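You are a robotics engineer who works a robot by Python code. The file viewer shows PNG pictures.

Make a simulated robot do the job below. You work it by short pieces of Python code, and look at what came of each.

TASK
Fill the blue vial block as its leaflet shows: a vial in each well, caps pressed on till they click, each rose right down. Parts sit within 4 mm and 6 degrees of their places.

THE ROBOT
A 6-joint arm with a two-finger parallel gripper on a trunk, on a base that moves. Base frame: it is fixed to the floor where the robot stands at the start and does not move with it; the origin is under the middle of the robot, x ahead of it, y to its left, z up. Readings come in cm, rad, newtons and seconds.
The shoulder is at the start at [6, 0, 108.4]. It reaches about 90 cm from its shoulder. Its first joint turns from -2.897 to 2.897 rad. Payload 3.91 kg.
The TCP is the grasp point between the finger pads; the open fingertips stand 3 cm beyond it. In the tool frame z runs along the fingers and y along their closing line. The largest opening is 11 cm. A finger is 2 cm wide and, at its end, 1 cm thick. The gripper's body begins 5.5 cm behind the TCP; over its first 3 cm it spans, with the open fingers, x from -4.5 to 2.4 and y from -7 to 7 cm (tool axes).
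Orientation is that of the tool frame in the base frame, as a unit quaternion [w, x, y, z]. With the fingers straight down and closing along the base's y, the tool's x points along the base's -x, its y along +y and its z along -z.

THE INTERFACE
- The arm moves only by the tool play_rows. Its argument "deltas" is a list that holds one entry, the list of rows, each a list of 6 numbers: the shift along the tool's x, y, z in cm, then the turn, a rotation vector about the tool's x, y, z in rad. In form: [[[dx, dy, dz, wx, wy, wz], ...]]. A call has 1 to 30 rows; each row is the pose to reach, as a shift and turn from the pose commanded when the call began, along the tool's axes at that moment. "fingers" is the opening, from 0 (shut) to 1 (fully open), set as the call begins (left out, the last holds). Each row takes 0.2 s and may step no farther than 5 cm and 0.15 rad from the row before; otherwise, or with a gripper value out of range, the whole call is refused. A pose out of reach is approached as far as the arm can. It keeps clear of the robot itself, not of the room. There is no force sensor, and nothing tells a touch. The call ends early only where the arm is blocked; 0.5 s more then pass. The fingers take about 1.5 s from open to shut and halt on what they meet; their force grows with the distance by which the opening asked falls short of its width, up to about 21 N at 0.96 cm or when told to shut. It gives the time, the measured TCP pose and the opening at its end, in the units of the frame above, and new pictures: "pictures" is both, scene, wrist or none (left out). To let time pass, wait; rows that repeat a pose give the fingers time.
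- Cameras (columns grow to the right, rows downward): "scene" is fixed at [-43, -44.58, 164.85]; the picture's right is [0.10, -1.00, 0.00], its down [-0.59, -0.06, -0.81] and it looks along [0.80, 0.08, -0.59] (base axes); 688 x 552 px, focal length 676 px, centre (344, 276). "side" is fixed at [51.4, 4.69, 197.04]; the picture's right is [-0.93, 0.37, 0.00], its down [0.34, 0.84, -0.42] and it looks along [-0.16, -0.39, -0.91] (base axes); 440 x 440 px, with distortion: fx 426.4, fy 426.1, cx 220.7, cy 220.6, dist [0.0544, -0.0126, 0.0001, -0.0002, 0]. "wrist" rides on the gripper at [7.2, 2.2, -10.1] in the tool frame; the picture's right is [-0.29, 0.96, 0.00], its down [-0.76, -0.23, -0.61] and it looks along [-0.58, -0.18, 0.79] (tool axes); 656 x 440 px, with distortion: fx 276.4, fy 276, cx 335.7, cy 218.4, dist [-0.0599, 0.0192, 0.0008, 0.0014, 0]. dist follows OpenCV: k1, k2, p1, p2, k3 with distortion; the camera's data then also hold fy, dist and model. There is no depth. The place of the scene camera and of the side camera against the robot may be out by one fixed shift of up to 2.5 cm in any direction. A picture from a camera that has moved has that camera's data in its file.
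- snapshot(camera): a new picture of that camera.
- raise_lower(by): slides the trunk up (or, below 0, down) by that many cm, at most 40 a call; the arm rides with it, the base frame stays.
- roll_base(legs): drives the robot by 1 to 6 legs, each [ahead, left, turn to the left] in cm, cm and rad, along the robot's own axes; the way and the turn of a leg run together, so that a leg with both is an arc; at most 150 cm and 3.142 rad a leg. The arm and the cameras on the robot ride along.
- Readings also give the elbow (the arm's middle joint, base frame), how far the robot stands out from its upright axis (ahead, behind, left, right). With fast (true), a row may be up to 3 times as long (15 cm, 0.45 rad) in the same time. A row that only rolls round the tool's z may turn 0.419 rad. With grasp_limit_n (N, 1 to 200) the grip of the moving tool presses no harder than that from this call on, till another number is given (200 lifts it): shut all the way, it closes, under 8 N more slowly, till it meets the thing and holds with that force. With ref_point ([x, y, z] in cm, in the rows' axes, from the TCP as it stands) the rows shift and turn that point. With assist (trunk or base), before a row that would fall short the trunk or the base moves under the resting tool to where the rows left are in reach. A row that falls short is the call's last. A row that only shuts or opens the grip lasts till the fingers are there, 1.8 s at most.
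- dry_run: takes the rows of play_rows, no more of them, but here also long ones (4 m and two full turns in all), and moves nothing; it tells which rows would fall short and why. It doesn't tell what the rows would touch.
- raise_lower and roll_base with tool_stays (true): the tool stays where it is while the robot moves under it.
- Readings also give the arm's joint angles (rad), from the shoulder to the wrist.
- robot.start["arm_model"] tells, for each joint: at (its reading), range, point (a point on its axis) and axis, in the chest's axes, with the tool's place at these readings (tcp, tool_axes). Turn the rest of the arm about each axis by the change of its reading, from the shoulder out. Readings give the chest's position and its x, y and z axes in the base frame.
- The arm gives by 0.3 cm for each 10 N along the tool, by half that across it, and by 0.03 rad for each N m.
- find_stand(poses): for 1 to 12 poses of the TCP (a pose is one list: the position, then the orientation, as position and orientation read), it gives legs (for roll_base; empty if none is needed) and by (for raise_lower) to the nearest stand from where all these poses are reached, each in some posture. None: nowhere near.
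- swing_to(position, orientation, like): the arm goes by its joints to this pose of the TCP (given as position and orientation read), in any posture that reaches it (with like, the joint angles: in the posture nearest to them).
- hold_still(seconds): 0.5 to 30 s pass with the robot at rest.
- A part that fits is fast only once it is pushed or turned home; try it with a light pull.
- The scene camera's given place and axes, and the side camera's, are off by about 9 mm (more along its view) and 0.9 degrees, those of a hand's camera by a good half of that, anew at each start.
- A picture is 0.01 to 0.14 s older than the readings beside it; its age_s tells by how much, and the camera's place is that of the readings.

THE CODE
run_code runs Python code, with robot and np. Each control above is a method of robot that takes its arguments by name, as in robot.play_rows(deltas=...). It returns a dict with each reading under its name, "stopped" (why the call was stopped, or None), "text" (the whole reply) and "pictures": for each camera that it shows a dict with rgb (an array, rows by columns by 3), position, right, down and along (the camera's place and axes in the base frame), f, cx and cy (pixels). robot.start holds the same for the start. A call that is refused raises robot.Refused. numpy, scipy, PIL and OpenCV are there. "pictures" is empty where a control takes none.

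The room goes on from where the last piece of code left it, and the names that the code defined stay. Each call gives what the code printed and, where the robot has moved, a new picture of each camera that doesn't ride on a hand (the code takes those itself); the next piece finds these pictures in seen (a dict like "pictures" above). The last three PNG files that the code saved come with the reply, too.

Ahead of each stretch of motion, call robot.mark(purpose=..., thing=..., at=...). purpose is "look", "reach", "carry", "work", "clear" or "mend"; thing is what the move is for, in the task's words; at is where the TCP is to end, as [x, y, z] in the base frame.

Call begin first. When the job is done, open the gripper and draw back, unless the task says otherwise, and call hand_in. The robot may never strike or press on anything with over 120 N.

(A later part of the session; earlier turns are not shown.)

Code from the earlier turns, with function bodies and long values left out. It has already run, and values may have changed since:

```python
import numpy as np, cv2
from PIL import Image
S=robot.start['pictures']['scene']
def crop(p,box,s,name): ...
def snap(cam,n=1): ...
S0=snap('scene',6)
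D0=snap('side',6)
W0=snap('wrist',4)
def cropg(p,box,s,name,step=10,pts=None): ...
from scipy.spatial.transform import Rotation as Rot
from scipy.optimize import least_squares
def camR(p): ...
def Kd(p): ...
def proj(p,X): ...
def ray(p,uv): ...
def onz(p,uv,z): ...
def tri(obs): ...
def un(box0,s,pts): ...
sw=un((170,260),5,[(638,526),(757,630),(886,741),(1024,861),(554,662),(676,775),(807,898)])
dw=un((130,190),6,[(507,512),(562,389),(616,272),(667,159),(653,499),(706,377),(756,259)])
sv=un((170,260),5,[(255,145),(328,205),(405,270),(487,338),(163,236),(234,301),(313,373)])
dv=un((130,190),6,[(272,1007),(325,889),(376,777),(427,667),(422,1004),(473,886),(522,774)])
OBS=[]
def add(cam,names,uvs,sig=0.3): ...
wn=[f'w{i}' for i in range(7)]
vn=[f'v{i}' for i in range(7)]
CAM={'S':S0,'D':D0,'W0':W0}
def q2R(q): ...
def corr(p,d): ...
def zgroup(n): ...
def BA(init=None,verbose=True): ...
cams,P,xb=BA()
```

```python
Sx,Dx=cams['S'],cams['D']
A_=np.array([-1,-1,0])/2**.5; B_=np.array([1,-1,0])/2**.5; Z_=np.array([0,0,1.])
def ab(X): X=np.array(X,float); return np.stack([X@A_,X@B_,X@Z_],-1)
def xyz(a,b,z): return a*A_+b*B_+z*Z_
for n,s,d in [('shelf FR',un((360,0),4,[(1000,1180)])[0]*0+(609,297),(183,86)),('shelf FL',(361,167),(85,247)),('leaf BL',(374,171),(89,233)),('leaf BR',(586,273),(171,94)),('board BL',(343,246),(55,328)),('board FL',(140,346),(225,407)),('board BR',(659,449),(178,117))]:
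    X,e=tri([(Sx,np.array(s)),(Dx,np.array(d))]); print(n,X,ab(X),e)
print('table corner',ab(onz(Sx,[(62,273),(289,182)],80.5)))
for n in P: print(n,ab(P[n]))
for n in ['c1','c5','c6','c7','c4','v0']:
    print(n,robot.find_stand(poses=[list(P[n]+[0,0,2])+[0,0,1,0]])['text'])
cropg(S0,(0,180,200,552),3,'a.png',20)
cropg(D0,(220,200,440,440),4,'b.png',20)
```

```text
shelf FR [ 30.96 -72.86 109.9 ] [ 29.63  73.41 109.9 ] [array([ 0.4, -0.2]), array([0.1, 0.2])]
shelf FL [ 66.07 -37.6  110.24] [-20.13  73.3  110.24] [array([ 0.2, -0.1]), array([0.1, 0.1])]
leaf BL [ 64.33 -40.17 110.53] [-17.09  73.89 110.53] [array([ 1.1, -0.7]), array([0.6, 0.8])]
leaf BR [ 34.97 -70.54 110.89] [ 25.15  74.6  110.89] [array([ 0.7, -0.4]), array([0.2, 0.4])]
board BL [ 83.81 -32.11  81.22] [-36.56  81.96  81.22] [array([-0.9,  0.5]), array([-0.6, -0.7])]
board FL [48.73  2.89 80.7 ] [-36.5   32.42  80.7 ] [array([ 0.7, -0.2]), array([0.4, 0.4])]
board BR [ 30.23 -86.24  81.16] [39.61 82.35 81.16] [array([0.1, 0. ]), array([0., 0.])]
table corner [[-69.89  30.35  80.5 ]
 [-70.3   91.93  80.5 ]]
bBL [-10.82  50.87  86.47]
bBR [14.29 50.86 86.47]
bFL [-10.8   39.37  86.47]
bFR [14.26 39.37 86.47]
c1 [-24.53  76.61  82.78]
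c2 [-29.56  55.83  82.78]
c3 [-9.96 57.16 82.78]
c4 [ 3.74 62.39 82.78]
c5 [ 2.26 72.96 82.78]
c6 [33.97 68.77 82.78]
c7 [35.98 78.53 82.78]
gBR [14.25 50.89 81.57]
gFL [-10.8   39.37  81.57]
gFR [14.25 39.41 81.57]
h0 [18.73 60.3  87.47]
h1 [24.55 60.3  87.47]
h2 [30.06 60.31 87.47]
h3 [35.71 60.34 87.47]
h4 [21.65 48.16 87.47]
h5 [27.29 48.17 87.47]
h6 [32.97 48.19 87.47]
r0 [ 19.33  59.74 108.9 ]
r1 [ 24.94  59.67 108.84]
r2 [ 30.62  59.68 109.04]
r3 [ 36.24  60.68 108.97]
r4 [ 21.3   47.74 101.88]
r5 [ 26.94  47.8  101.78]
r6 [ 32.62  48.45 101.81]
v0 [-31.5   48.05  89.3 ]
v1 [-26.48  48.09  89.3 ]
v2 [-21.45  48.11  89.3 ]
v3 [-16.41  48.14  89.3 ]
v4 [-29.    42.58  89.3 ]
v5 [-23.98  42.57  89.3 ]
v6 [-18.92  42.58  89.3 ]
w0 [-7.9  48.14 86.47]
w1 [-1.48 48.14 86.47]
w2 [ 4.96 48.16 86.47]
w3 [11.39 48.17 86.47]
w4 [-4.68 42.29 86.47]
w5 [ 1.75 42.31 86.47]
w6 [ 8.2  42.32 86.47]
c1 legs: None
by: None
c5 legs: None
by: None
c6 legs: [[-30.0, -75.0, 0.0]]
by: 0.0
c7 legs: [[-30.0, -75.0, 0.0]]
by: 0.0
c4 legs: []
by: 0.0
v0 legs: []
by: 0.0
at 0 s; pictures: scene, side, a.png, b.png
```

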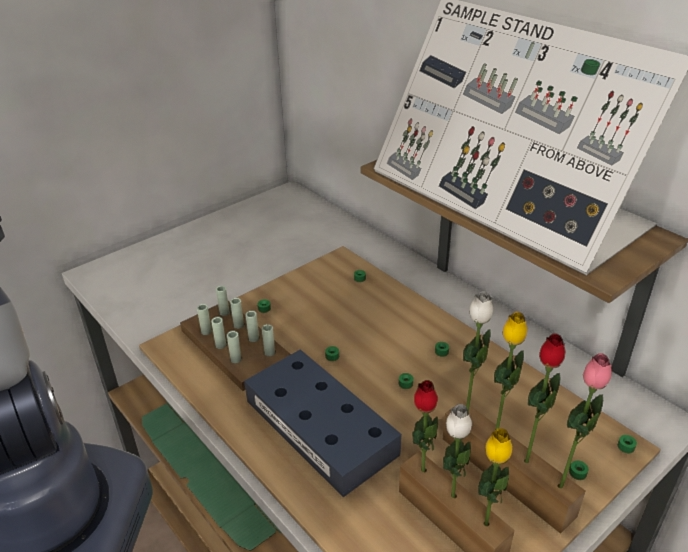

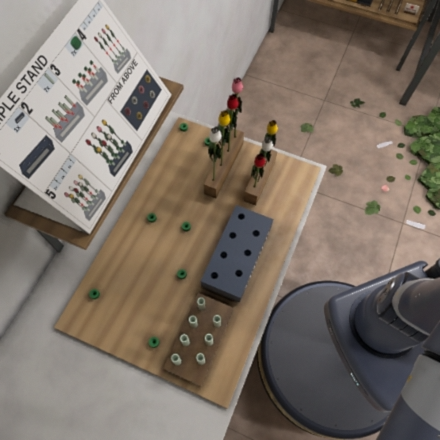

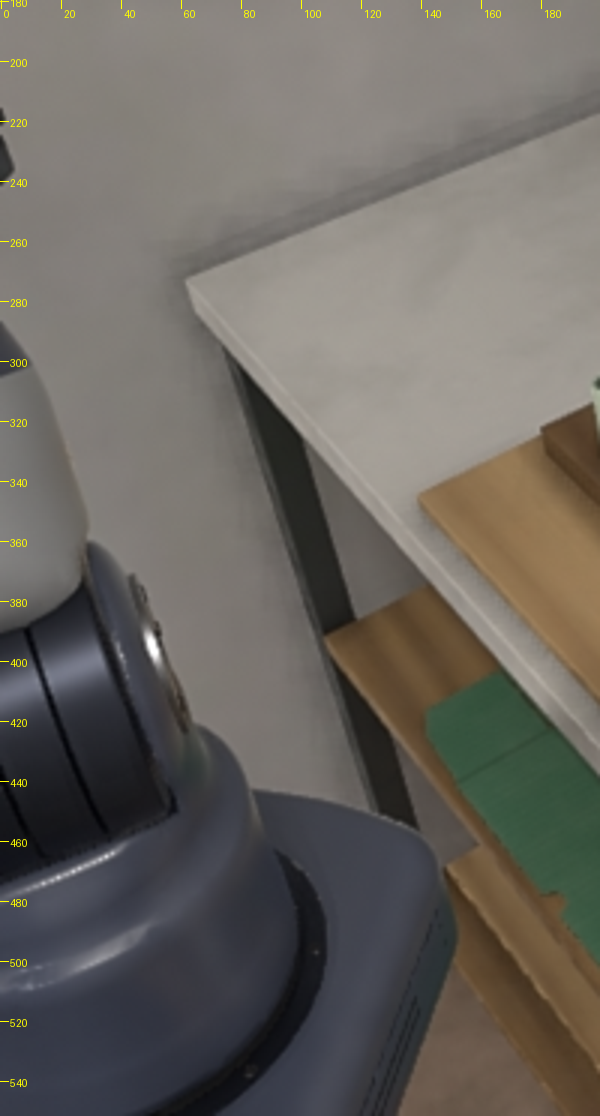

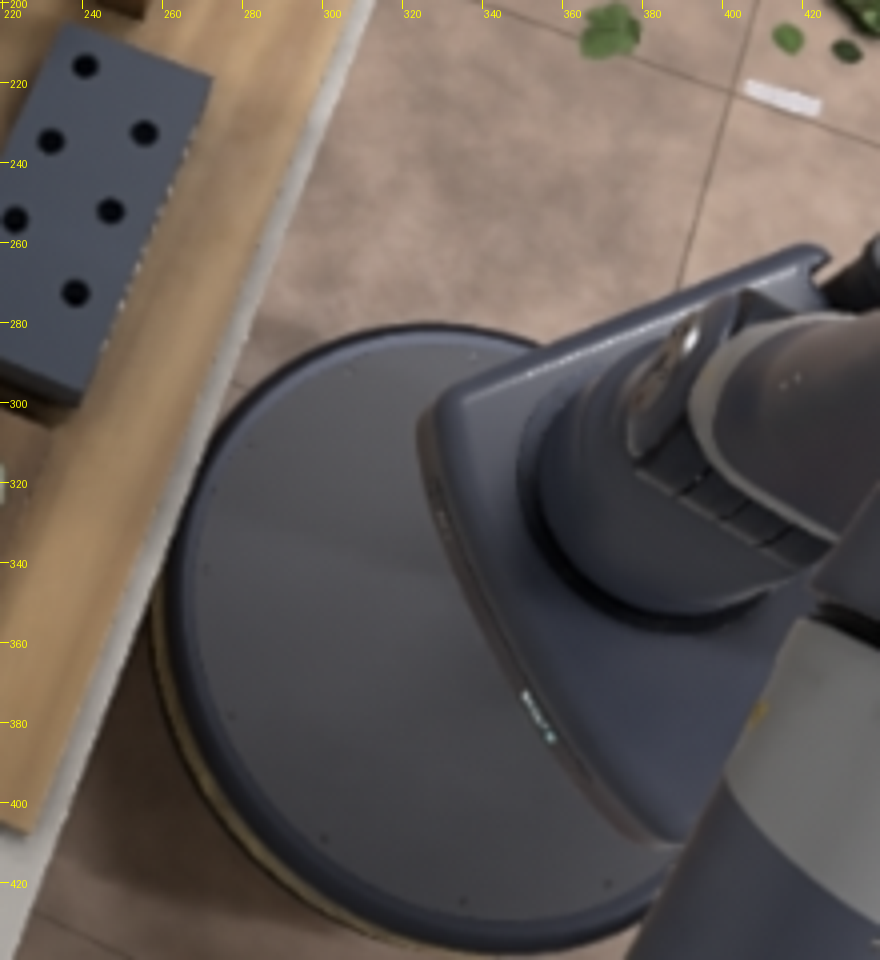

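```python
AM=robot.start['arm_model']
q0=np.array(AM['at']); PT=np.array(AM['point']); AX=np.array(AM['axis']); RG=np.array(AM['range'])
JI=[0,1,3,4,5,6]
def fk(q,chest=None):
    R=np.eye(3);t=np.zeros(3);pts=[]
    for i in range(7):
        pts.append(R@PT[i]+t)
        if i==2: continue
        Ri=Rot.from_rotvec(AX[i]/np.linalg.norm(AX[i])*(q[i]-q0[i])).as_matrix()
        t=R@(PT[i]-Ri@PT[i])+t; R=R@Ri
    p=R@np.array(AM['tcp'])+t; Rt=R@np.array(AM['tool_axes']).T
    cp,cR=chest if chest is not None else CHEST
    return cR@p+cp,cR@Rt,np.array(pts)@cR.T+cp
CHEST=(np.array(robot.start['chest position']),np.array(robot.start['chest axes']).T)
def ik(p,R,qs,chest=None):
    def f(x):
        q=np.zeros(7);q[JI]=x;a,b,_=fk(q,chest)
        return np.r_[a-p,20*Rot.from_matrix(b@R.T).as_rotvec()]
    s=least_squares(f,np.clip(np.array(qs)[JI],RG[JI,0]+1e-4,RG[JI,1]-1e-4),bounds=(RG[JI,0],RG[JI,1]))
    q=np.zeros(7);q[JI]=s.x;return q,np.linalg.norm(s.fun)
def ori(yaw=0,tilt=0):
    # yaw (deg, left positive) from pointing +b; tilt (deg) of fingers from straight down toward that heading; camera on the near/under side
    h=np.cos(np.radians(yaw))*B_-np.sin(np.radians(yaw))*A_; t=np.radians(tilt)
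    z=np.sin(t)*h-np.cos(t)*Z_; x=-np.cos(t)*h-np.sin(t)*Z_
    return np.c_[x,np.cross(z,x),z]
ST={'p':np.array(robot.start['position']),'R':q2R(robot.start['orientation']),'last':robot.start}
from scipy.spatial.transform import Slerp
def path(wps,v=4.0,w=0.12,blend=3.0,n=None,p0=None,R0=None):
    # wps: list of (p,R); corners rounded, eased at both ends
    ps=[ST['p'] if p0 is None else p0]+[np.array(a,float) for a,b in wps]; Rs=[ST['R'] if R0 is None else R0]+[b for a,b in wps]
    L=[max(np.linalg.norm(ps[i+1]-ps[i]),Rot.from_matrix(Rs[i].T@Rs[i+1]).magnitude()*v/w,1e-4) for i in range(len(wps))]
    s=np.r_[0,np.cumsum(L)]; ps=np.array(ps); sl=Slerp(s,Rot.from_matrix(np.array(Rs)))
    T=s[-1]
    if n is None: n=max(2,int(np.ceil(T/v+1.5)))
    k=min(0.5,1.5/n+1e-9); u=np.arange(1,n+1)/n
    e=np.where(u<k,u*u/(2*k),np.where(u>1-k,(1-k)-(1-u)**2/(2*k),u-k/2))/(1-k)*T
    out=[]
    for x in e:
        x=min(x,T); b=min(blend,x,T-x); xs=np.clip(x+np.linspace(-b,b,9),0,T)
        out.append((np.array([np.interp(xs,s,ps[:,j]).mean() for j in range(3)]),sl(xs).mean().as_matrix()))
    return out
def rows(pl): return [list(map(float,np.r_[ST['R'].T@(p-ST['p']),Rot.from_matrix(ST['R'].T@R).as_rotvec()])) for p,R in pl]
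LOG=[]
def play(pl,hold=0,**kw):
    global CHEST
    pl=list(pl)+[pl[-1]]*hold
    while pl:
        ch,pl=pl[:30],pl[30:]
        r=robot.play_rows(deltas=[rows(ch)],**kw)
        ST['p'],ST['R']=ch[-1]; ST['last']=r
        CHEST=(np.array(r['chest position']),np.array(r['chest axes']).T)
        e=np.array(r['position'])-ST['p']; er=Rot.from_matrix(q2R(r['orientation'])@ST['R'].T).as_rotvec()
        LOG.append((ST['p'],ST['R'],r['position'],r['orientation'],r['finger_gap']))
        print('t%.1f'%r['time_s'],'at',ab(r['position']),'err',ab(e),'rot',(ab(er)*1000).round(0),'gap',r['finger_gap'],'chestz',r['chest position'][2],r['stopped'] or '')
        if r['stopped']: print(r['text']); raise RuntimeError('stopped')
    return r
def go(wps,v=4.0,w=0.12,blend=3.0,n=None,hold=0,**kw): return play(path(wps,v,w,blend,n),hold,**kw)
def mark(purpose,thing,at): robot.mark(purpose=purpose,thing=thing,at=[float(x) for x in at])
def wsnap(key=None,n=2):
    p=snap('wrist',n); r=ST['last']; p['p']=np.array(r['position']); p['R']=q2R(r['orientation']); p['gap']=r['finger_gap']; p['cp']=ST['p'].copy(); p['cR']=ST['R'].copy()
    if key: VIEWS[key]=p
    return p
W0['gap']=10.99; W0['cp']=ST['p'].copy(); W0['cR']=ST['R'].copy()
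VIEWS={'W0':W0}
RD=ori(0,0)
pl=path([(xyz(-24,33,106),RD),(P['v6']+[0,0,7],RD)])
print(len(pl)); print(robot.dry_run(deltas=[rows(pl)])['text'])
print(ik(P['v6']+[0,0,7],RD,q0))
```

```text
13
every row is in reach
(array([0.42, 0.57, 0.  , 1.69, 0.  , 0.88, 0.36]), np.float64(3.397174685457656e-10))
at 0 s; pictures: scene, side
```

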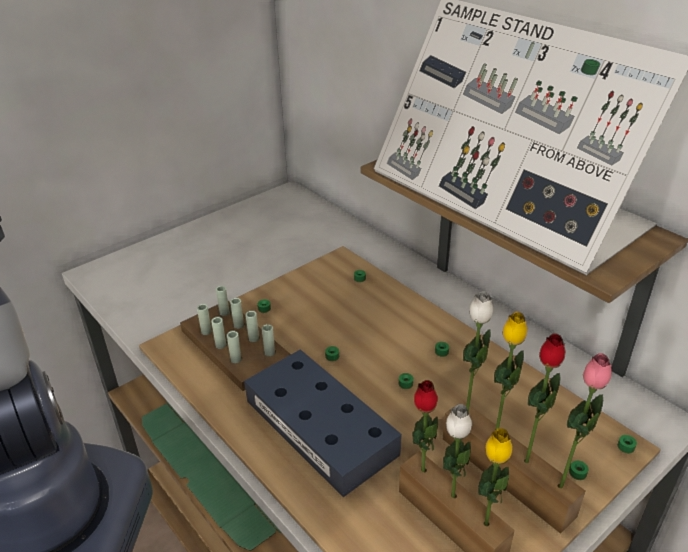

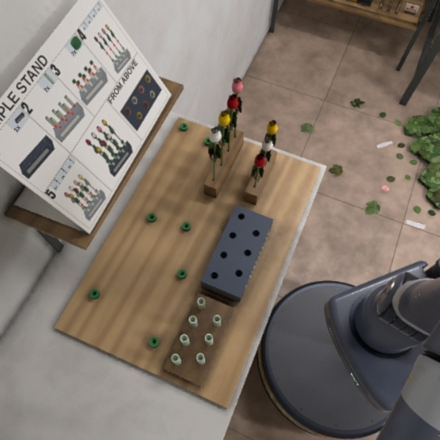

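```python
mark('reach','vial',P['v6']+[0,0,0.7])
go([(xyz(-23,36,104),RD)],fingers=3.4/11)
w=wsnap('W1'); cropg(w,(0,0,656,440),2,'a.png',40)
go([(P['v6']+[0,0,6.5],RD)],v=3)
w=wsnap('W2'); cropg(w,(0,0,656,440),2,'b.png',40)
print(ST['last']['text'])
```

```text
t2.5 at [-22.95  36.06 103.96] err [ 0.05  0.06 -0.04] rot [0. 0. 4.] gap 3.39 chestz 108.33 
t4.2 at [-18.7   42.77  95.76] err [ 0.23  0.19 -0.04] rot [ 1. -2.  6.] gap 3.39 chestz 108.33 
time_s: 4.2
position: [43.46, -17.02, 95.76]
orientation: [0.0, 0.38, 0.925, -0.001]
finger_gap: 3.39
joint angles: [0.426, 0.579, 0.0, 1.7, 0.002, 0.862, 0.354]
elbow: [21.97, -7.05, 140.42]
joints allow a turn about the tool's z of: [2.618, -3.316]
trunk travel left (down, up): [-52.4, 6.6]
robot x, y, heading: [0.02, -0.03, -0.006]
stands out: [49.1, 29.6, 29.6, 29.6]
chest position: [0.06, -0.08, 108.33]
chest axes: [[1.0, 0.0, -0.0006], [0.0, 1.0, 0.0], [0.0006, 0.0, 1.0]]
at 4 s; pictures: scene, side, a.png, b.png
```

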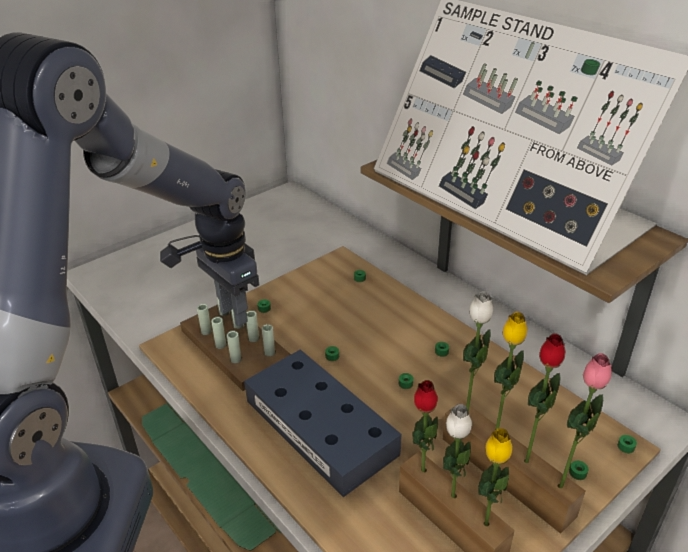

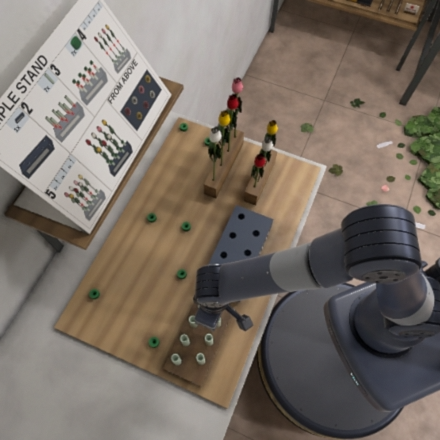

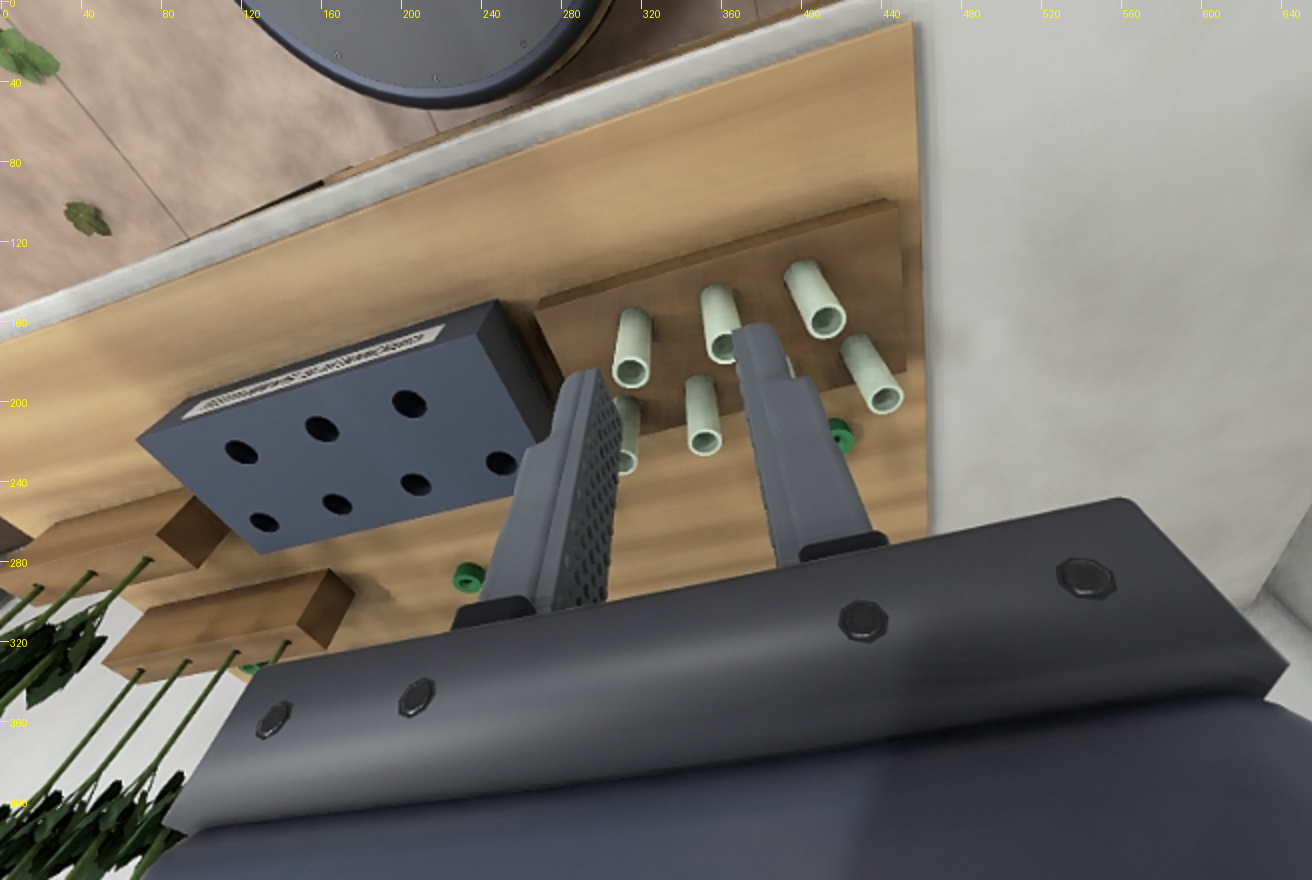

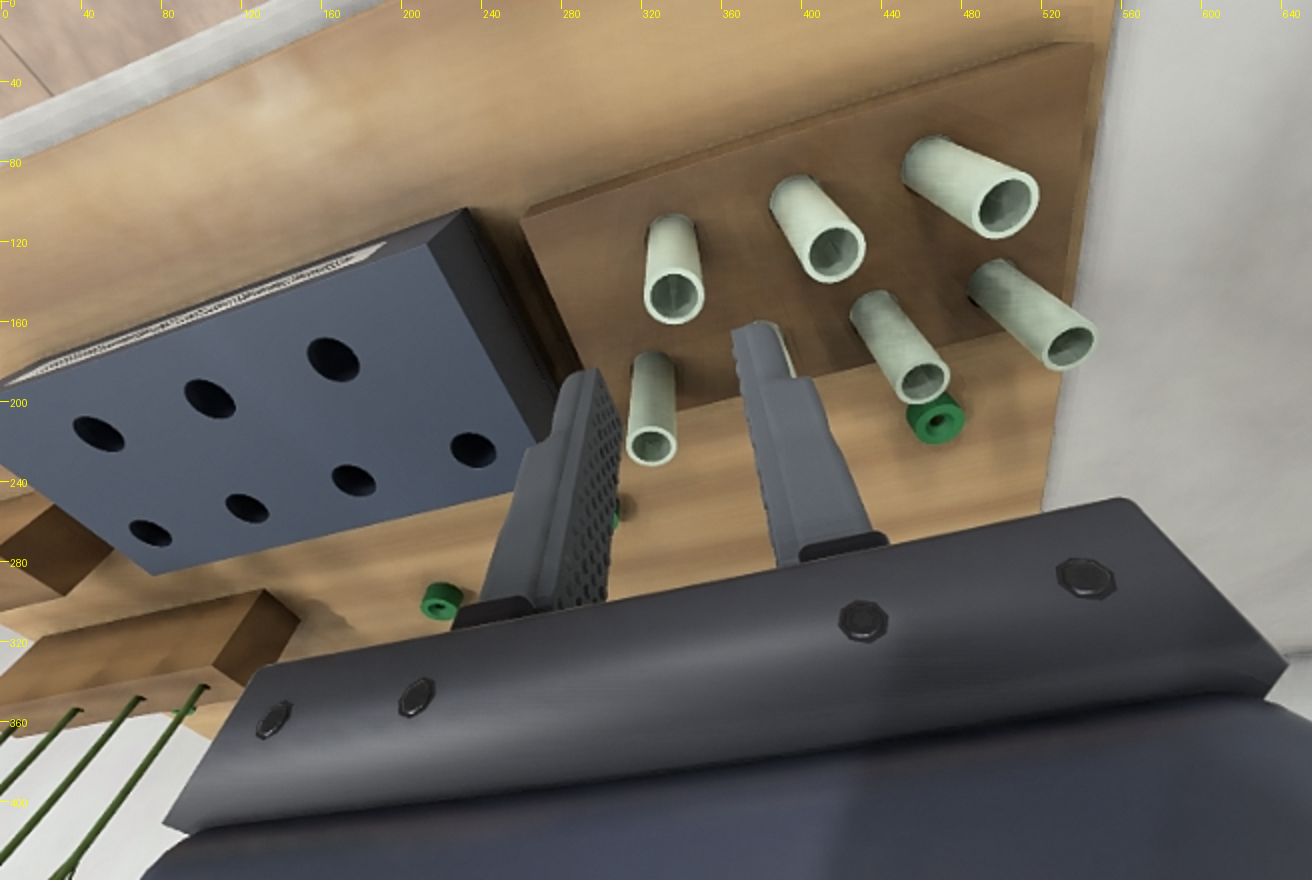

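```python
from scipy.ndimage import map_coordinates, gaussian_filter, gaussian_filter1d
def circ(p,C,r,sign,chan=None,span=0.35,it=3,fixr=False,angs=None,ret=False):
    # fit a level circle's edge (sign=+1: brighter outward) ; returns centre in that plane, radius, rms, inlier count
    g=p['rgb'].astype(float); g=g.mean(2) if chan is None else chan(g)
    C=np.array(C,float); th=np.linspace(0,2*np.pi,72,endpoint=False) if angs is None else angs
    U=np.cos(th)[:,None]*A_+np.sin(th)[:,None]*B_
    for k in range(it):
        rr=np.linspace(r-span,r+span,41)
        X=C+U[:,None,:]*rr[None,:,None]; uv=proj(p,X.reshape(-1,3))
        I=map_coordinates(g,[uv[:,1],uv[:,0]],order=3 if False else 1,mode='nearest').reshape(len(th),-1)
        G=sign*gaussian_filter1d(I,2.0,axis=1,order=1,mode='nearest')
        j=G.argmax(1); m=G.max(1)
        Wt=np.clip(G-0.6*m[:,None],0,None)*(np.abs(np.arange(41)[None]-j[:,None])<9); e=(Wt*rr).sum(1)/(Wt.sum(1)+1e-9)
        ok=(j>1)&(j<39)&(m>0.35*np.median(m))&(m>0)
        E=C+U*e[:,None]; E=E[ok]
        if len(E)<8: return None
        f=lambda x:np.linalg.norm(E[:,:2]-x[:2],axis=1)-(r if fixr else x[2])
        s=least_squares(f,np.r_[C[:2],r],loss='cauchy',f_scale=0.03)
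        C=np.r_[s.x[:2],C[2]]; r=r if fixr else s.x[2]; span=max(span*0.7,0.15)
    inl=np.abs(s.fun)<0.06
    out=(C,r,float(np.sqrt(np.mean(s.fun[inl]**2))) if inl.any() else 9,int(inl.sum()))
    return out+(E,) if ret else out
man={'W1':{'w0':(501,463),'w1':(415,484),'w2':(337,504),'w3':(264,522),'w4':(409,404),'w5':(322,429),'w6':(241,451),'v6':(631,371),'v4':(827,320),'v2':(704,440),'v0':(884,398)},
     'W2':{'w0':(473,450),'w1':(353,480),'w2':(247,508),'w3':(150,533),'w4':(333,359),'w5':(210,398),'w6':(99,434),'v6':(674,298),'v5':(836,254),'v4':(1008,204),'v3':(651,445),'v1':(922,382),'v0':(1069,347)}}
OBS[:]=[o for o in OBS if o[0] not in man]
for k,d in man.items():
    p=VIEWS[k]; CAM[k]=p; pc=corr(p,xb[12:18])
    for n,u in d.items():
        C=onz(pc,np.array(u)/2-.25,P[n][2])[0]
        o=circ(pc,C,1.0 if n[0]=='w' else 0.7,+1,span=.3 if n[0]=='w' else .2)
        o2=circ(pc,o[0],0.95,-1,span=.15) if n[0]=='v' else None
        print(k,n,ab(o[0]-P[n]),'r%.3f rms%.3f n%d'%o[1:], '' if o2 is None else (ab(o2[0]-o[0]),'r%.3f rms%.3f n%d'%o2[1:]))
        add(k,[n],proj(pc,o[0]),0.25)
cams,P,xb=BA()
for n in wn+vn: print(n,ab(P[n]))
for k in ['W0','W1','W2']:
    print(k,np.array([proj(cams[k],P[o[1]])[0]-o[2] for o in OBS if o[0]==k]).T)
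```

```text
W1 w0 [-0.01 -0.2   0.  ] r1.018 rms0.022 n66 
W1 w1 [ 0.05 -0.2   0.  ] r1.015 rms0.024 n67 
W1 w2 [ 0.08 -0.23  0.  ] r1.005 rms0.027 n64 
W1 w3 [ 0.14 -0.22  0.  ] r1.002 rms0.026 n60 
W1 w4 [-0.03 -0.22  0.  ] r1.017 rms0.022 n70 
W1 w5 [ 0.01 -0.24  0.  ] r1.012 rms0.024 n67 
W1 w6 [ 0.04 -0.24  0.  ] r1.013 rms0.025 n61 
W1 v6 [-0.03 -0.19  0.  ] r0.736 rms0.019 n72 (array([ 0.02, -0.02,  0.  ]), 'r0.973 rms0.018 n60')
W1 v4 [-0.01 -0.17  0.  ] r0.738 rms0.015 n72 (array([ 0.03, -0.04,  0.  ]), 'r0.974 rms0.019 n48')
W1 v2 [ 0.02 -0.17  0.  ] r0.731 rms0.020 n72 (array([-0.01,  0.  ,  0.  ]), 'r0.967 rms0.021 n59')
W1 v0 [-0.01 -0.12  0.  ] r0.740 rms0.018 n69 (array([ 0.  , -0.02,  0.  ]), 'r0.969 rms0.017 n49')
W2 w0 [ 0.01 -0.32  0.  ] r1.027 rms0.018 n71 
W2 w1 [ 0.09 -0.29  0.  ] r1.027 rms0.021 n68 
W2 w2 [ 0.19 -0.3   0.  ] r1.026 rms0.021 n67 
W2 w3 [ 0.28 -0.29  0.  ] r1.020 rms0.025 n66 
W2 w4 [ 0.02 -0.35  0.  ] r1.032 rms0.014 n72 
W2 w5 [ 0.1  -0.36  0.  ] r1.027 rms0.022 n72 
W2 w6 [ 0.18 -0.35  0.  ] r1.025 rms0.020 n70 
W2 v6 [-0.05 -0.35  0.  ] r0.752 rms0.009 n72 (array([ 0.  , -0.01,  0.  ]), 'r0.965 rms0.012 n57')
W2 v5 [-0.05 -0.36  0.  ] r0.746 rms0.007 n71 (array([ 0.01, -0.02,  0.  ]), 'r0.971 rms0.013 n48')
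W2 v4 [-0.07 -0.37  0.  ] r0.745 rms0.008 n71 (array([ 0.  , -0.01,  0.  ]), 'r0.962 rms0.012 n50')
W2 v3 [-0.02 -0.32  0.  ] r0.745 rms0.012 n72 (array([ 0.  , -0.02,  0.  ]), 'r0.968 rms0.016 n66')
W2 v1 [-0.08 -0.31  0.  ] r0.751 rms0.011 n72 (array([ 0.01, -0.01,  0.  ]), 'r0.961 rms0.012 n50')
W2 v0 [-0.1  -0.29  0.  ] r0.746 rms0.012 n72 (array([0.01, 0.02, 0.  ]), 'r0.931 rms0.024 n56')
rms 0.48168349281899253
[-0.475, -0.251, 0.408, 0.001, 0.005, 0.027, -0.004, -0.37, 0.75, 0.001, 0.013, -0.0, -0.251, 0.033, 0.067, 0.006, 0.003, 0.006, 0.489, 0.382, 0.066]
[0.44, 0.437, 0.592, 0.003, 0.003, 0.002, 0.431, 0.458, 0.522, 0.004, 0.005, 0.003, 0.13, 0.213, 0.282, 0.001, 0.001, 0.002, 0.558, 0.491, 0.61, 0.148, 0.123]
w0 [-7.82 47.42 86.78]
w1 [-1.47 47.38 86.78]
w2 [ 4.9  47.35 86.78]
w3 [11.26 47.31 86.78]
w4 [-4.68 41.64 86.78]
w5 [ 1.69 41.61 86.78]
w6 [ 8.06 41.57 86.78]
v0 [-31.09  47.52  89.59]
v1 [-26.14  47.5   89.59]
v2 [-21.16  47.5   89.59]
v3 [-16.21  47.47  89.59]
v4 [-28.65  42.07  89.59]
v5 [-23.7   42.04  89.59]
v6 [-18.73  42.02  89.59]
W0 [[-0.32 -0.05 -0.    0.06 -0.26  0.    0.15  0.6  -0.38  0.2  -0.08 -0.12 -0.04]
 [ 0.21  0.15  0.11 -0.04  0.04 -0.2  -0.01 -0.26 -0.09 -0.48 -0.32  0.25  0.86]]
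W1 [[-0.09  0.07  0.01  0.07 -0.08 -0.08 -0.08 -0.18 -0.09  0.09  0.05]
 [ 0.03  0.08  0.16  0.11  0.08  0.15  0.18 -0.21 -0.48 -0.11 -0.47]]
W2 [[-0.09 -0.08  0.01  0.    0.    0.04  0.07  0.04  0.06  0.09 -0.01  0.01 -0.01]
 [ 0.1  -0.05 -0.11 -0.13 -0.01 -0.06 -0.12  0.13  0.02  0.23  0.07 -0.01  0.1 ]]
at 4 s; pictures: none, as the robot has not moved
```

```python
def toolcam(d=None):
    # wrist camera in tool frame
    ps=[];Rs=[]
    for v in VIEWS.values():
        ps.append(v['R'].T@(v['position']-v['p'])); Rs.append(camR(v)@v['R'])
    print(np.array(ps).round(3).tolist())
    R=Rot.from_matrix(np.array(Rs)).mean().as_matrix()
    q={k:W0[k] for k in ('f','fy','cx','cy','dist')}; q['position']=np.mean(ps,0); q['right'],q['down'],q['along']=R
    return q
TC0=toolcam(); print(TC0)
TC=corr(TC0,xb[12:18])
def fpts(g): return [(x,s*g/2,z) for s in(-1,1) for x in(-1,1) for z in(3,2,1,0,-1,-2)]
cropg(VIEWS['W2'],(250,140,440,310),7,'a.png',10,proj(TC,fpts(3.39)))
i1=cropg(W0,(160,180,280,330),6,None,10,proj(TC,fpts(10.99)));i2=cropg(W0,(430,120,550,270),6,None,10,proj(TC,fpts(10.99)))
Image.fromarray(np.hstack([np.array(i1),np.array(i2)])).save('b.png')
cropg(seen['scene'],(140,160,300,380),6,'c.png',20)
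```

```text
[[7.18, 2.09, -10.21], [7.063, 2.05, -10.06], [7.32, 2.131, -10.19]]
{'f': 276.4, 'fy': 276.0, 'cx': 335.7, 'cy': 218.4, 'dist': array([-0.06,  0.02,  0.  ,  0.  ,  0.  ]), 'position': array([  7.19,   2.09, -10.15]), 'right': array([-0.29,  0.96, -0.  ]), 'down': array([-0.76, -0.23, -0.61]), 'along': array([-0.58, -0.18,  0.79])}
at 4 s; pictures: a.png, b.png, c.png
```

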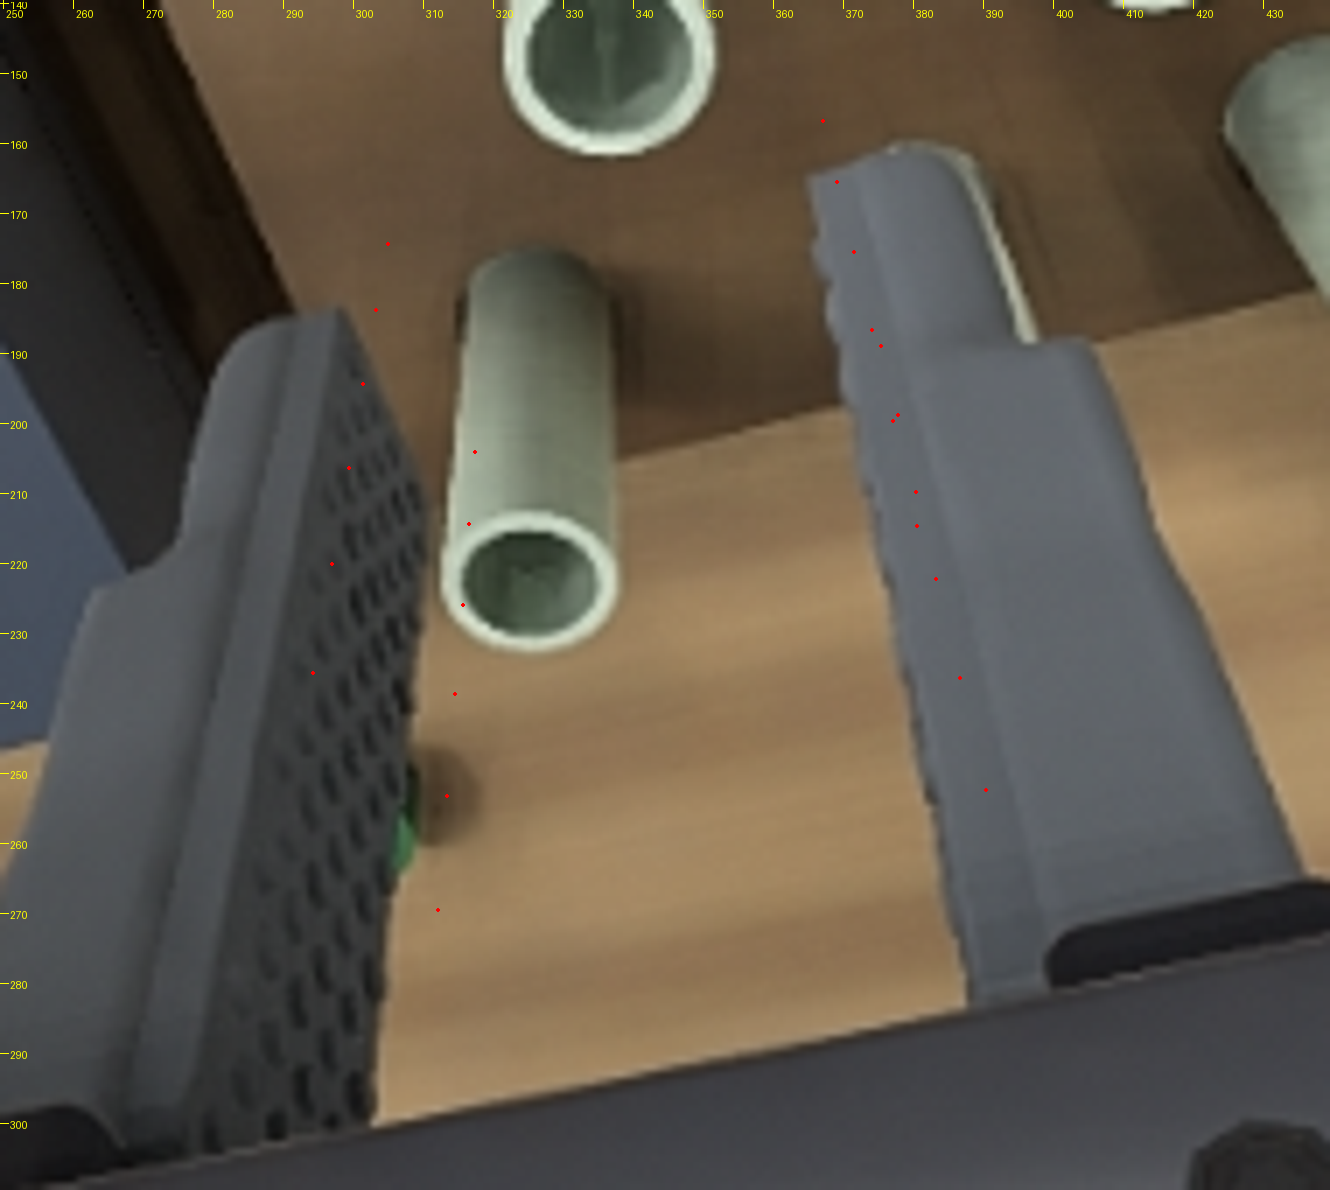

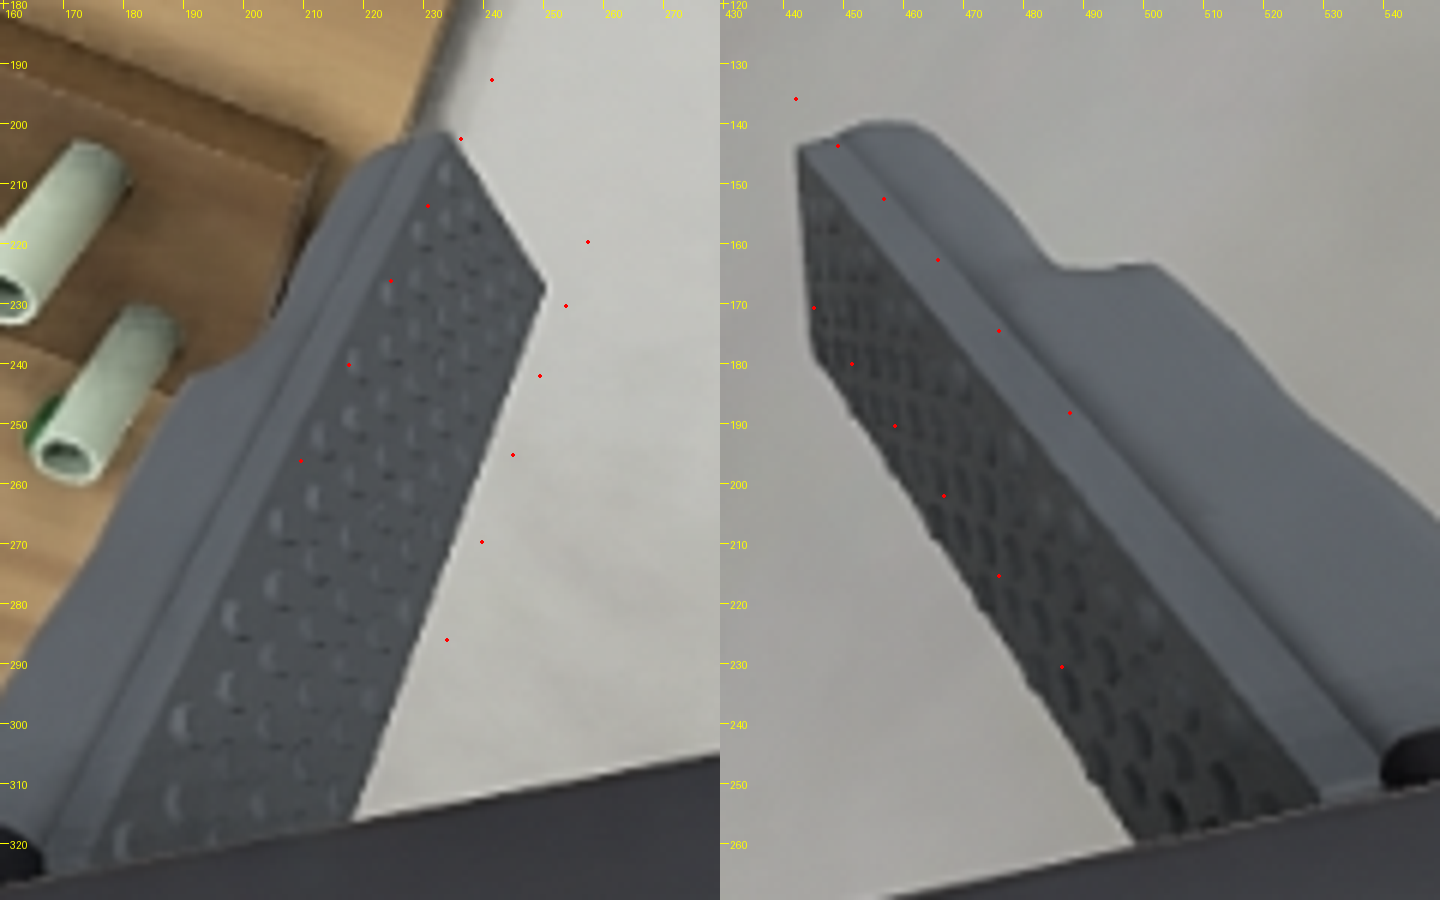

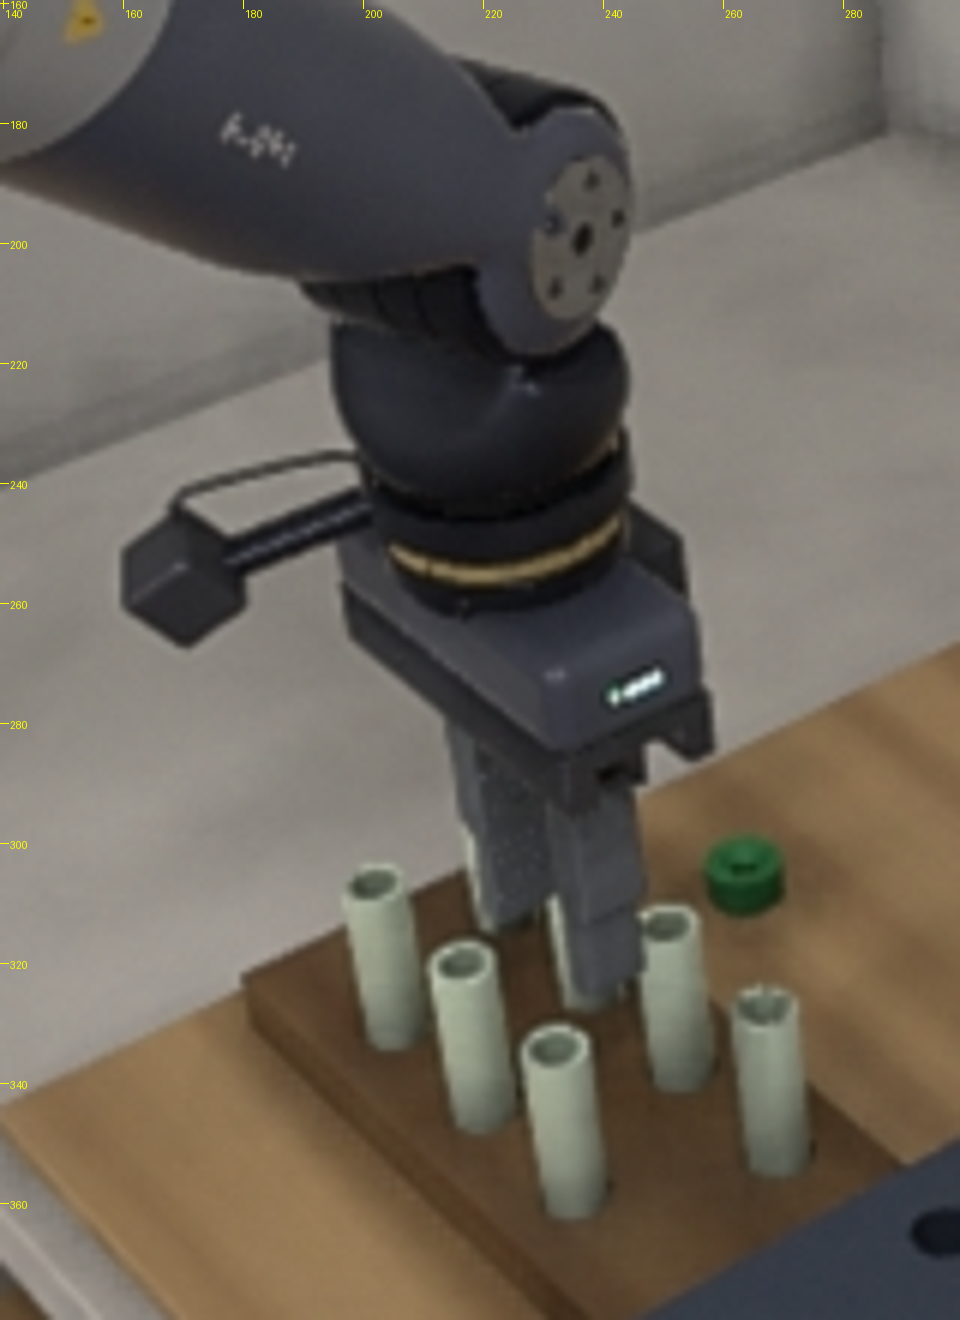

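```python
for k,v in VIEWS.items():
    print(k,v['cR'].T@(v['position']-v['cp']),(Rot.from_matrix((camR(v)@v['cR']).T@camR(TC0)).as_rotvec()*1000).round(1), ab(v['p']-v['cp']))
FO=[]
for u,(x,s) in zip(un((250,140),7,[(340,309),(427,497),(807,177)]),[(1,-1),(-1,-1),(1,1)]): FO.append((x,s*3.39/2,u))
for u,(x,s) in zip(un((160,180),6,[(447,131),(547,288)]),[(1,-1),(-1,-1)]): FO.append((x,s*10.99/2,u))
for u,(x,s) in zip(un((430,120),6,[(76,147),(92,352)]),[(1,1),(-1,1)]): FO.append((x,s*10.99/2,u))
FL=[]
for u,(x,s) in zip(un((250,140),7,[(203,1130),(375,1125),(968,1000)]),[(1,-1),(-1,-1),(1,1)]): FL.append((x,s*3.39/2,u))
for u,(x,s) in zip(un((160,180),6,[(353,820)]),[(-1,-1)]): FL.append((x,s*10.99/2,u))
for u,(x,s) in zip(un((430,120),6,[(605,803),(415,843)]),[(1,1),(-1,1)]): FL.append((x,s*10.99/2,u))
def fres(d,hw,dg,zt=3.0):
    c=corr(TC0,d); r=[(proj(c,[x*hw,y+np.sign(y)*dg,zt])[0]-u) for x,y,u in FO]
    r2=[]
    for x,y,u in FL:
        v=ray(c,u)[0]; n=np.cross(v,[0,0,1]); n/=np.linalg.norm(n); r2.append(n@(np.array([x*hw,y+np.sign(y)*dg,0])-c['position'])*25)
    return np.r_[np.concatenate(r),r2]
s=least_squares(lambda x:np.r_[fres(x[:6],x[6],x[7])/.4,(x[3:6]-xb[15:18])/.003],np.r_[xb[12:18],1,0])
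print(s.x.round(4).tolist(),s.fun*.4)
print(corr(TC0,s.x[:6])['position'])
```

```text
W0 [  7.18   2.09 -10.21] [ 1.9  0.6 -0.9] [0. 0. 0.]
W1 [  7.01   1.98 -10.02] [-0.6 -0.1 -2.7] [ 0.05  0.06 -0.04]
W2 [  7.15   1.88 -10.14] [ 0.5 -1.2 -6.3] [ 0.23  0.19 -0.04]
[-0.0786, -0.5124, 0.4962, 0.0009, 0.0076, 0.007, 0.9484, 0.0391] [ 1.01 -0.43  1.11  1.05 -0.31  0.29  0.07  0.28 -0.35 -0.1  -0.21  0.02 -0.22 -0.64 -0.99 -0.17  0.66 -0.23 -0.25  0.09 -0.67  0.6   0.07]
[ 7.31  2.05 -9.45]
at 4 s; pictures: none, as the robot has not moved
```

```python
TCn=dict(TC0); TCn['position']=np.array([7.2,2.15,-10.12])
def place(tc,p,R):
    q=dict(tc); q['position']=p+R@tc['position']; q['right'],q['down'],q['along']=camR(tc)@R.T; return q
def pose0(v):
    Rc=Rot.from_matrix(camR(v).T@camR(TCn)).as_matrix(); pc=v['position']-Rc@TCn['position']
    R=Rot.from_matrix(np.array([Rc,v['R']])).mean().as_matrix()
    return (pc+v['p']+v['cp'])/3,R
Z0={'zb':86,'zv':89,'zc':82.4,'zg':81,'zh':87}
def BA2(verbose=True,extra=None):
    names=sorted({o[1] for o in OBS}); zg=sorted({zgroup(n) for n in names})
    wk=[k for k in CAM if k[0]=='W']; ps={k:pose0(CAM[k]) for k in wk}
    P0={}
    for n in names:
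        ob=[(CAM[c],u) for c,m,u,s in OBS if m==n]
        P0[n]=P[n] if n in P else tri(ob)[0] if len(ob)>1 else onz(ob[0][0],ob[0][1],Z0[zgroup(n)])[0]
    o1=24; o2=o1+6*len(wk); o3=o2+2*len(names)
    x0=np.r_[np.zeros(21),1,0,3,np.zeros(6*len(wk)),np.concatenate([P0[n][:2] for n in names]),[np.mean([P0[n][2] for n in names if zgroup(n)==g]) for g in zg]]
    def unpack(x):
        cams={}; tc=corr(TCn,x[12:18]); T={}
        for k,p in CAM.items():
            if k[0]=='S': q=corr(p,x[0:6]); q['position']=q['position']+x[18:21]
            elif k[0]=='D': q=corr(p,x[6:12]); q['position']=q['position']+x[18:21]
            else:
                d=x[o1+6*wk.index(k):][:6]; T[k]=(ps[k][0]+d[:3],Rot.from_rotvec(d[3:]).as_matrix()@ps[k][1]); q=place(tc,*T[k])
            cams[k]=q
        Z=dict(zip(zg,x[o3:]))
        return cams,{n:np.r_[x[o2+2*i:o2+2+2*i],Z[zgroup(n)]] for i,n in enumerate(names)},tc,T
    byc={k:[o for o in OBS if o[0]==k] for k in CAM}
    def res(x):
        cams,Q,tc,T=unpack(x); r=[]
        for k,ob in byc.items():
            if ob: r.append(((proj(cams[k],[Q[o[1]] for o in ob])-np.array([o[2] for o in ob]))/np.array([o[3] for o in ob])[:,None]).ravel())
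        r.append(x[:21]/np.array([.5,.5,.8,.011,.011,.011]*2+[.35,.35,.5,.006,.006,.006]+[1.3]*3))
        r.append((x[21:24]-[1,0,3])/[.1,.05,.2])
        r.append(x[o1:o2]/np.tile([.06]*3+[.0015]*3,len(wk)))
        for a in ('FL','FR','BR'): r.append((Q['g'+a][:2]-Q['b'+a][:2])/.1)
        r.append((proj(tc,[[a*x[21],y+np.sign(y)*x[22],x[23]] for a,y,u in FO])-np.array([u for a,y,u in FO])).ravel()/.6)
        V=ray(tc,[u for a,y,u in FL]); N=np.cross(V,[0,0,1]); N/=np.linalg.norm(N,axis=1)[:,None]
        r.append((N*(np.array([[a*x[21],y+np.sign(y)*x[22],0] for a,y,u in FL])-tc['position'])).sum(1)*25/.6)
        return np.concatenate(r)
    s=least_squares(res,x0,loss='soft_l1',f_scale=2,x_scale='jac')
    cams,Q,tc,T=unpack(s.x)
    if verbose:
        sd=np.sqrt(np.diag(np.linalg.inv(s.jac.T@s.jac)))
        print('rms',np.sqrt(np.mean(s.fun**2)),'tc',tc['position'],s.x[15:18].round(4).tolist(),sd[12:18].round(4).tolist(),'pad',s.x[21:24],sd[23])
        for k in wk: print(k,'true-cmd',ab(T[k][0]-CAM[k]['cp']),'true-read',ab(T[k][0]-CAM[k]['p']),(ab(Rot.from_matrix(T[k][1]@CAM[k]['cR'].T).as_rotvec())*1000).round(1))
    return cams,Q,tc,T
cams,P,TC,TT=BA2()
for n in wn+vn+['gFL','c3']: print(n,ab(P[n]))
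print(ab(ST['p']))
```

```text
rms 0.44149462241252935 tc [ 7.29  2.05 -9.56] [0.0019, 0.007, 0.0049] [0.0245, 0.1222, 0.1655, 0.0022, 0.0017, 0.0017] pad [0.95 0.03 2.88] 0.194593734709467
W0 true-cmd [0.01 0.02 0.07] true-read [0.01 0.02 0.07] [ 1.3 -1.3  0.4]
W1 true-cmd [ 0.08  0.08 -0.09] true-read [ 0.03  0.02 -0.05] [-0.4  0.1  4.2]
W2 true-cmd [0.14 0.09 0.  ] true-read [-0.08 -0.09  0.04] [ 0.6 -0.6  5.5]
w0 [-8.04 47.55 86.14]
w1 [-1.64 47.54 86.14]
w2 [ 4.77 47.52 86.14]
w3 [11.17 47.51 86.14]
w4 [-4.87 41.74 86.14]
w5 [ 1.54 41.72 86.14]
w6 [ 7.95 41.71 86.14]
v0 [-31.45  47.57  88.98]
v1 [-26.47  47.56  88.98]
v2 [-21.46  47.55  88.98]
v3 [-16.48  47.56  88.98]
v4 [-28.97  42.08  88.98]
v5 [-23.99  42.07  88.98]
v6 [-18.99  42.06  88.98]
gFL [-10.95  38.87  81.28]
c3 [-10.04  56.52  82.45]
[-18.92  42.58  95.8 ]
at 4 s; pictures: none, as the robot has not moved
```

```python
OFF=xyz(0.1,0.07,0)
g=P['v6']+[0,0,1.0]
go([(g-OFF,RD)],v=2.2)
w=wsnap('W3'); 
def tcam(v): return place(TC,*pose0(v))
c=tcam(w)
o=circ(c,P['v6'],0.75,+1,span=.18); print(ab(o[0]-P['v6']),o[1:], 'in tool',pose0(w)[1].T@(o[0]-pose0(w)[0]))
cropg(w,(0,0,656,440),2,'a.png',40,proj(c,[P[n] for n in wn+vn]))
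```

```text
t5.8 at [-18.96  42.19  89.97] err [ 0.13  0.2  -0.01] rot [ 1. -2.  6.] gap 3.39 chestz 108.33 
Traceback (most recent call last):
  File "code12", line 8, in <module>
    o=circ(c,P['v6'],0.75,+1,span=.18); print(ab(o[0]-P['v6']),o[1:], 'in tool',pose0(w)[1].T@(o[0]-pose0(w)[0]))
  File "code8", line 5, in circ
    g=p['rgb'].astype(float); g=g.mean(2) if chan is None else chan(g)
      ~^^^^^^^
KeyError: 'rgb'
at 6 s; pictures: scene, side
```

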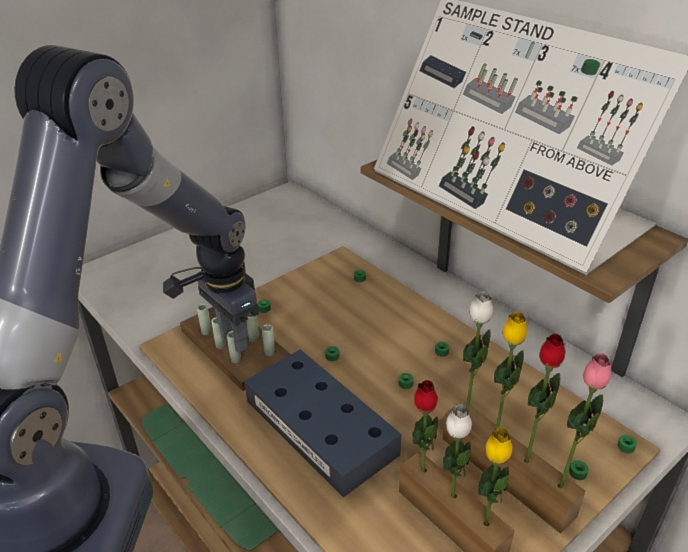

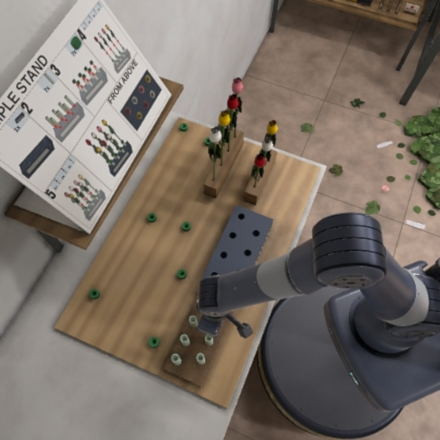

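```python
def tcam(v):
    c=place(TC,*pose0(v)); c['rgb']=v['rgb']; return c
c=tcam(w)
o=circ(c,P['v6'],0.75,+1,span=.18); print(ab(o[0]-P['v6']),o[1:], 'in tool',pose0(w)[1].T@(o[0]-pose0(w)[0]))
def auto(k,names,sig=.25):
    v=VIEWS[k]; c=tcam(v); CAM[k]=v; OBS[:]=[o for o in OBS if not(o[0]==k and o[1] in names)]
    for n in names:
        o=circ(c,P[n],1.03 if n[0]=='w' else .75,+1,span=.3 if n[0]=='w' else .18)
        if o is None: print(n,'none'); continue
        good=o[3]>50 and abs(o[1]-(1.03 if n[0]=='w' else .75))<.05
        print(k,n,ab(o[0]-P[n]),'r%.3f rms%.3f n%d'%o[1:],good)
        if good: add(k,[n],proj(c,o[0]),sig)
auto('W3',wn+vn)
cropg(w,(0,0,656,440),2,'a.png',40,proj(c,[P[n] for n in wn+vn]))
```

```text
[ 0.02 -0.1   0.  ] (np.float64(0.7328861272208049), 0.008411796075873598, 68) in tool [ 0.15 -0.06  0.99]
W3 w0 [ 0.  -0.1  0. ] r1.005 rms0.018 n71 True
W3 w1 [-0.  -0.1  0. ] r1.004 rms0.021 n70 True
W3 w2 [ 0.   -0.09  0.  ] r1.021 rms0.020 n66 True
W3 w3 [ 0.02 -0.09  0.  ] r1.012 rms0.025 n66 True
W3 w4 [-0.   -0.09  0.  ] r1.014 rms0.015 n72 True
W3 w5 [-0.01 -0.08  0.  ] r1.013 rms0.018 n71 True
W3 w6 [ 0.02 -0.16  0.  ] r1.083 rms0.028 n40 False
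W3 v0 [ 0.07 -0.12  0.  ] r0.736 rms0.010 n72 True
W3 v1 [ 0.05 -0.12  0.  ] r0.736 rms0.011 n54 True
W3 v2 [0.3 0.1 0. ] r0.692 rms0.028 n33 False
W3 v3 [ 0.01 -0.13  0.  ] r0.732 rms0.013 n59 True
W3 v4 [ 0.06 -0.11  0.  ] r0.738 rms0.005 n70 True
W3 v5 [ 0.04 -0.1   0.  ] r0.734 rms0.007 n71 True
W3 v6 [ 0.02 -0.1   0.  ] r0.733 rms0.008 n68 True
at 6 s; pictures: a.png
```

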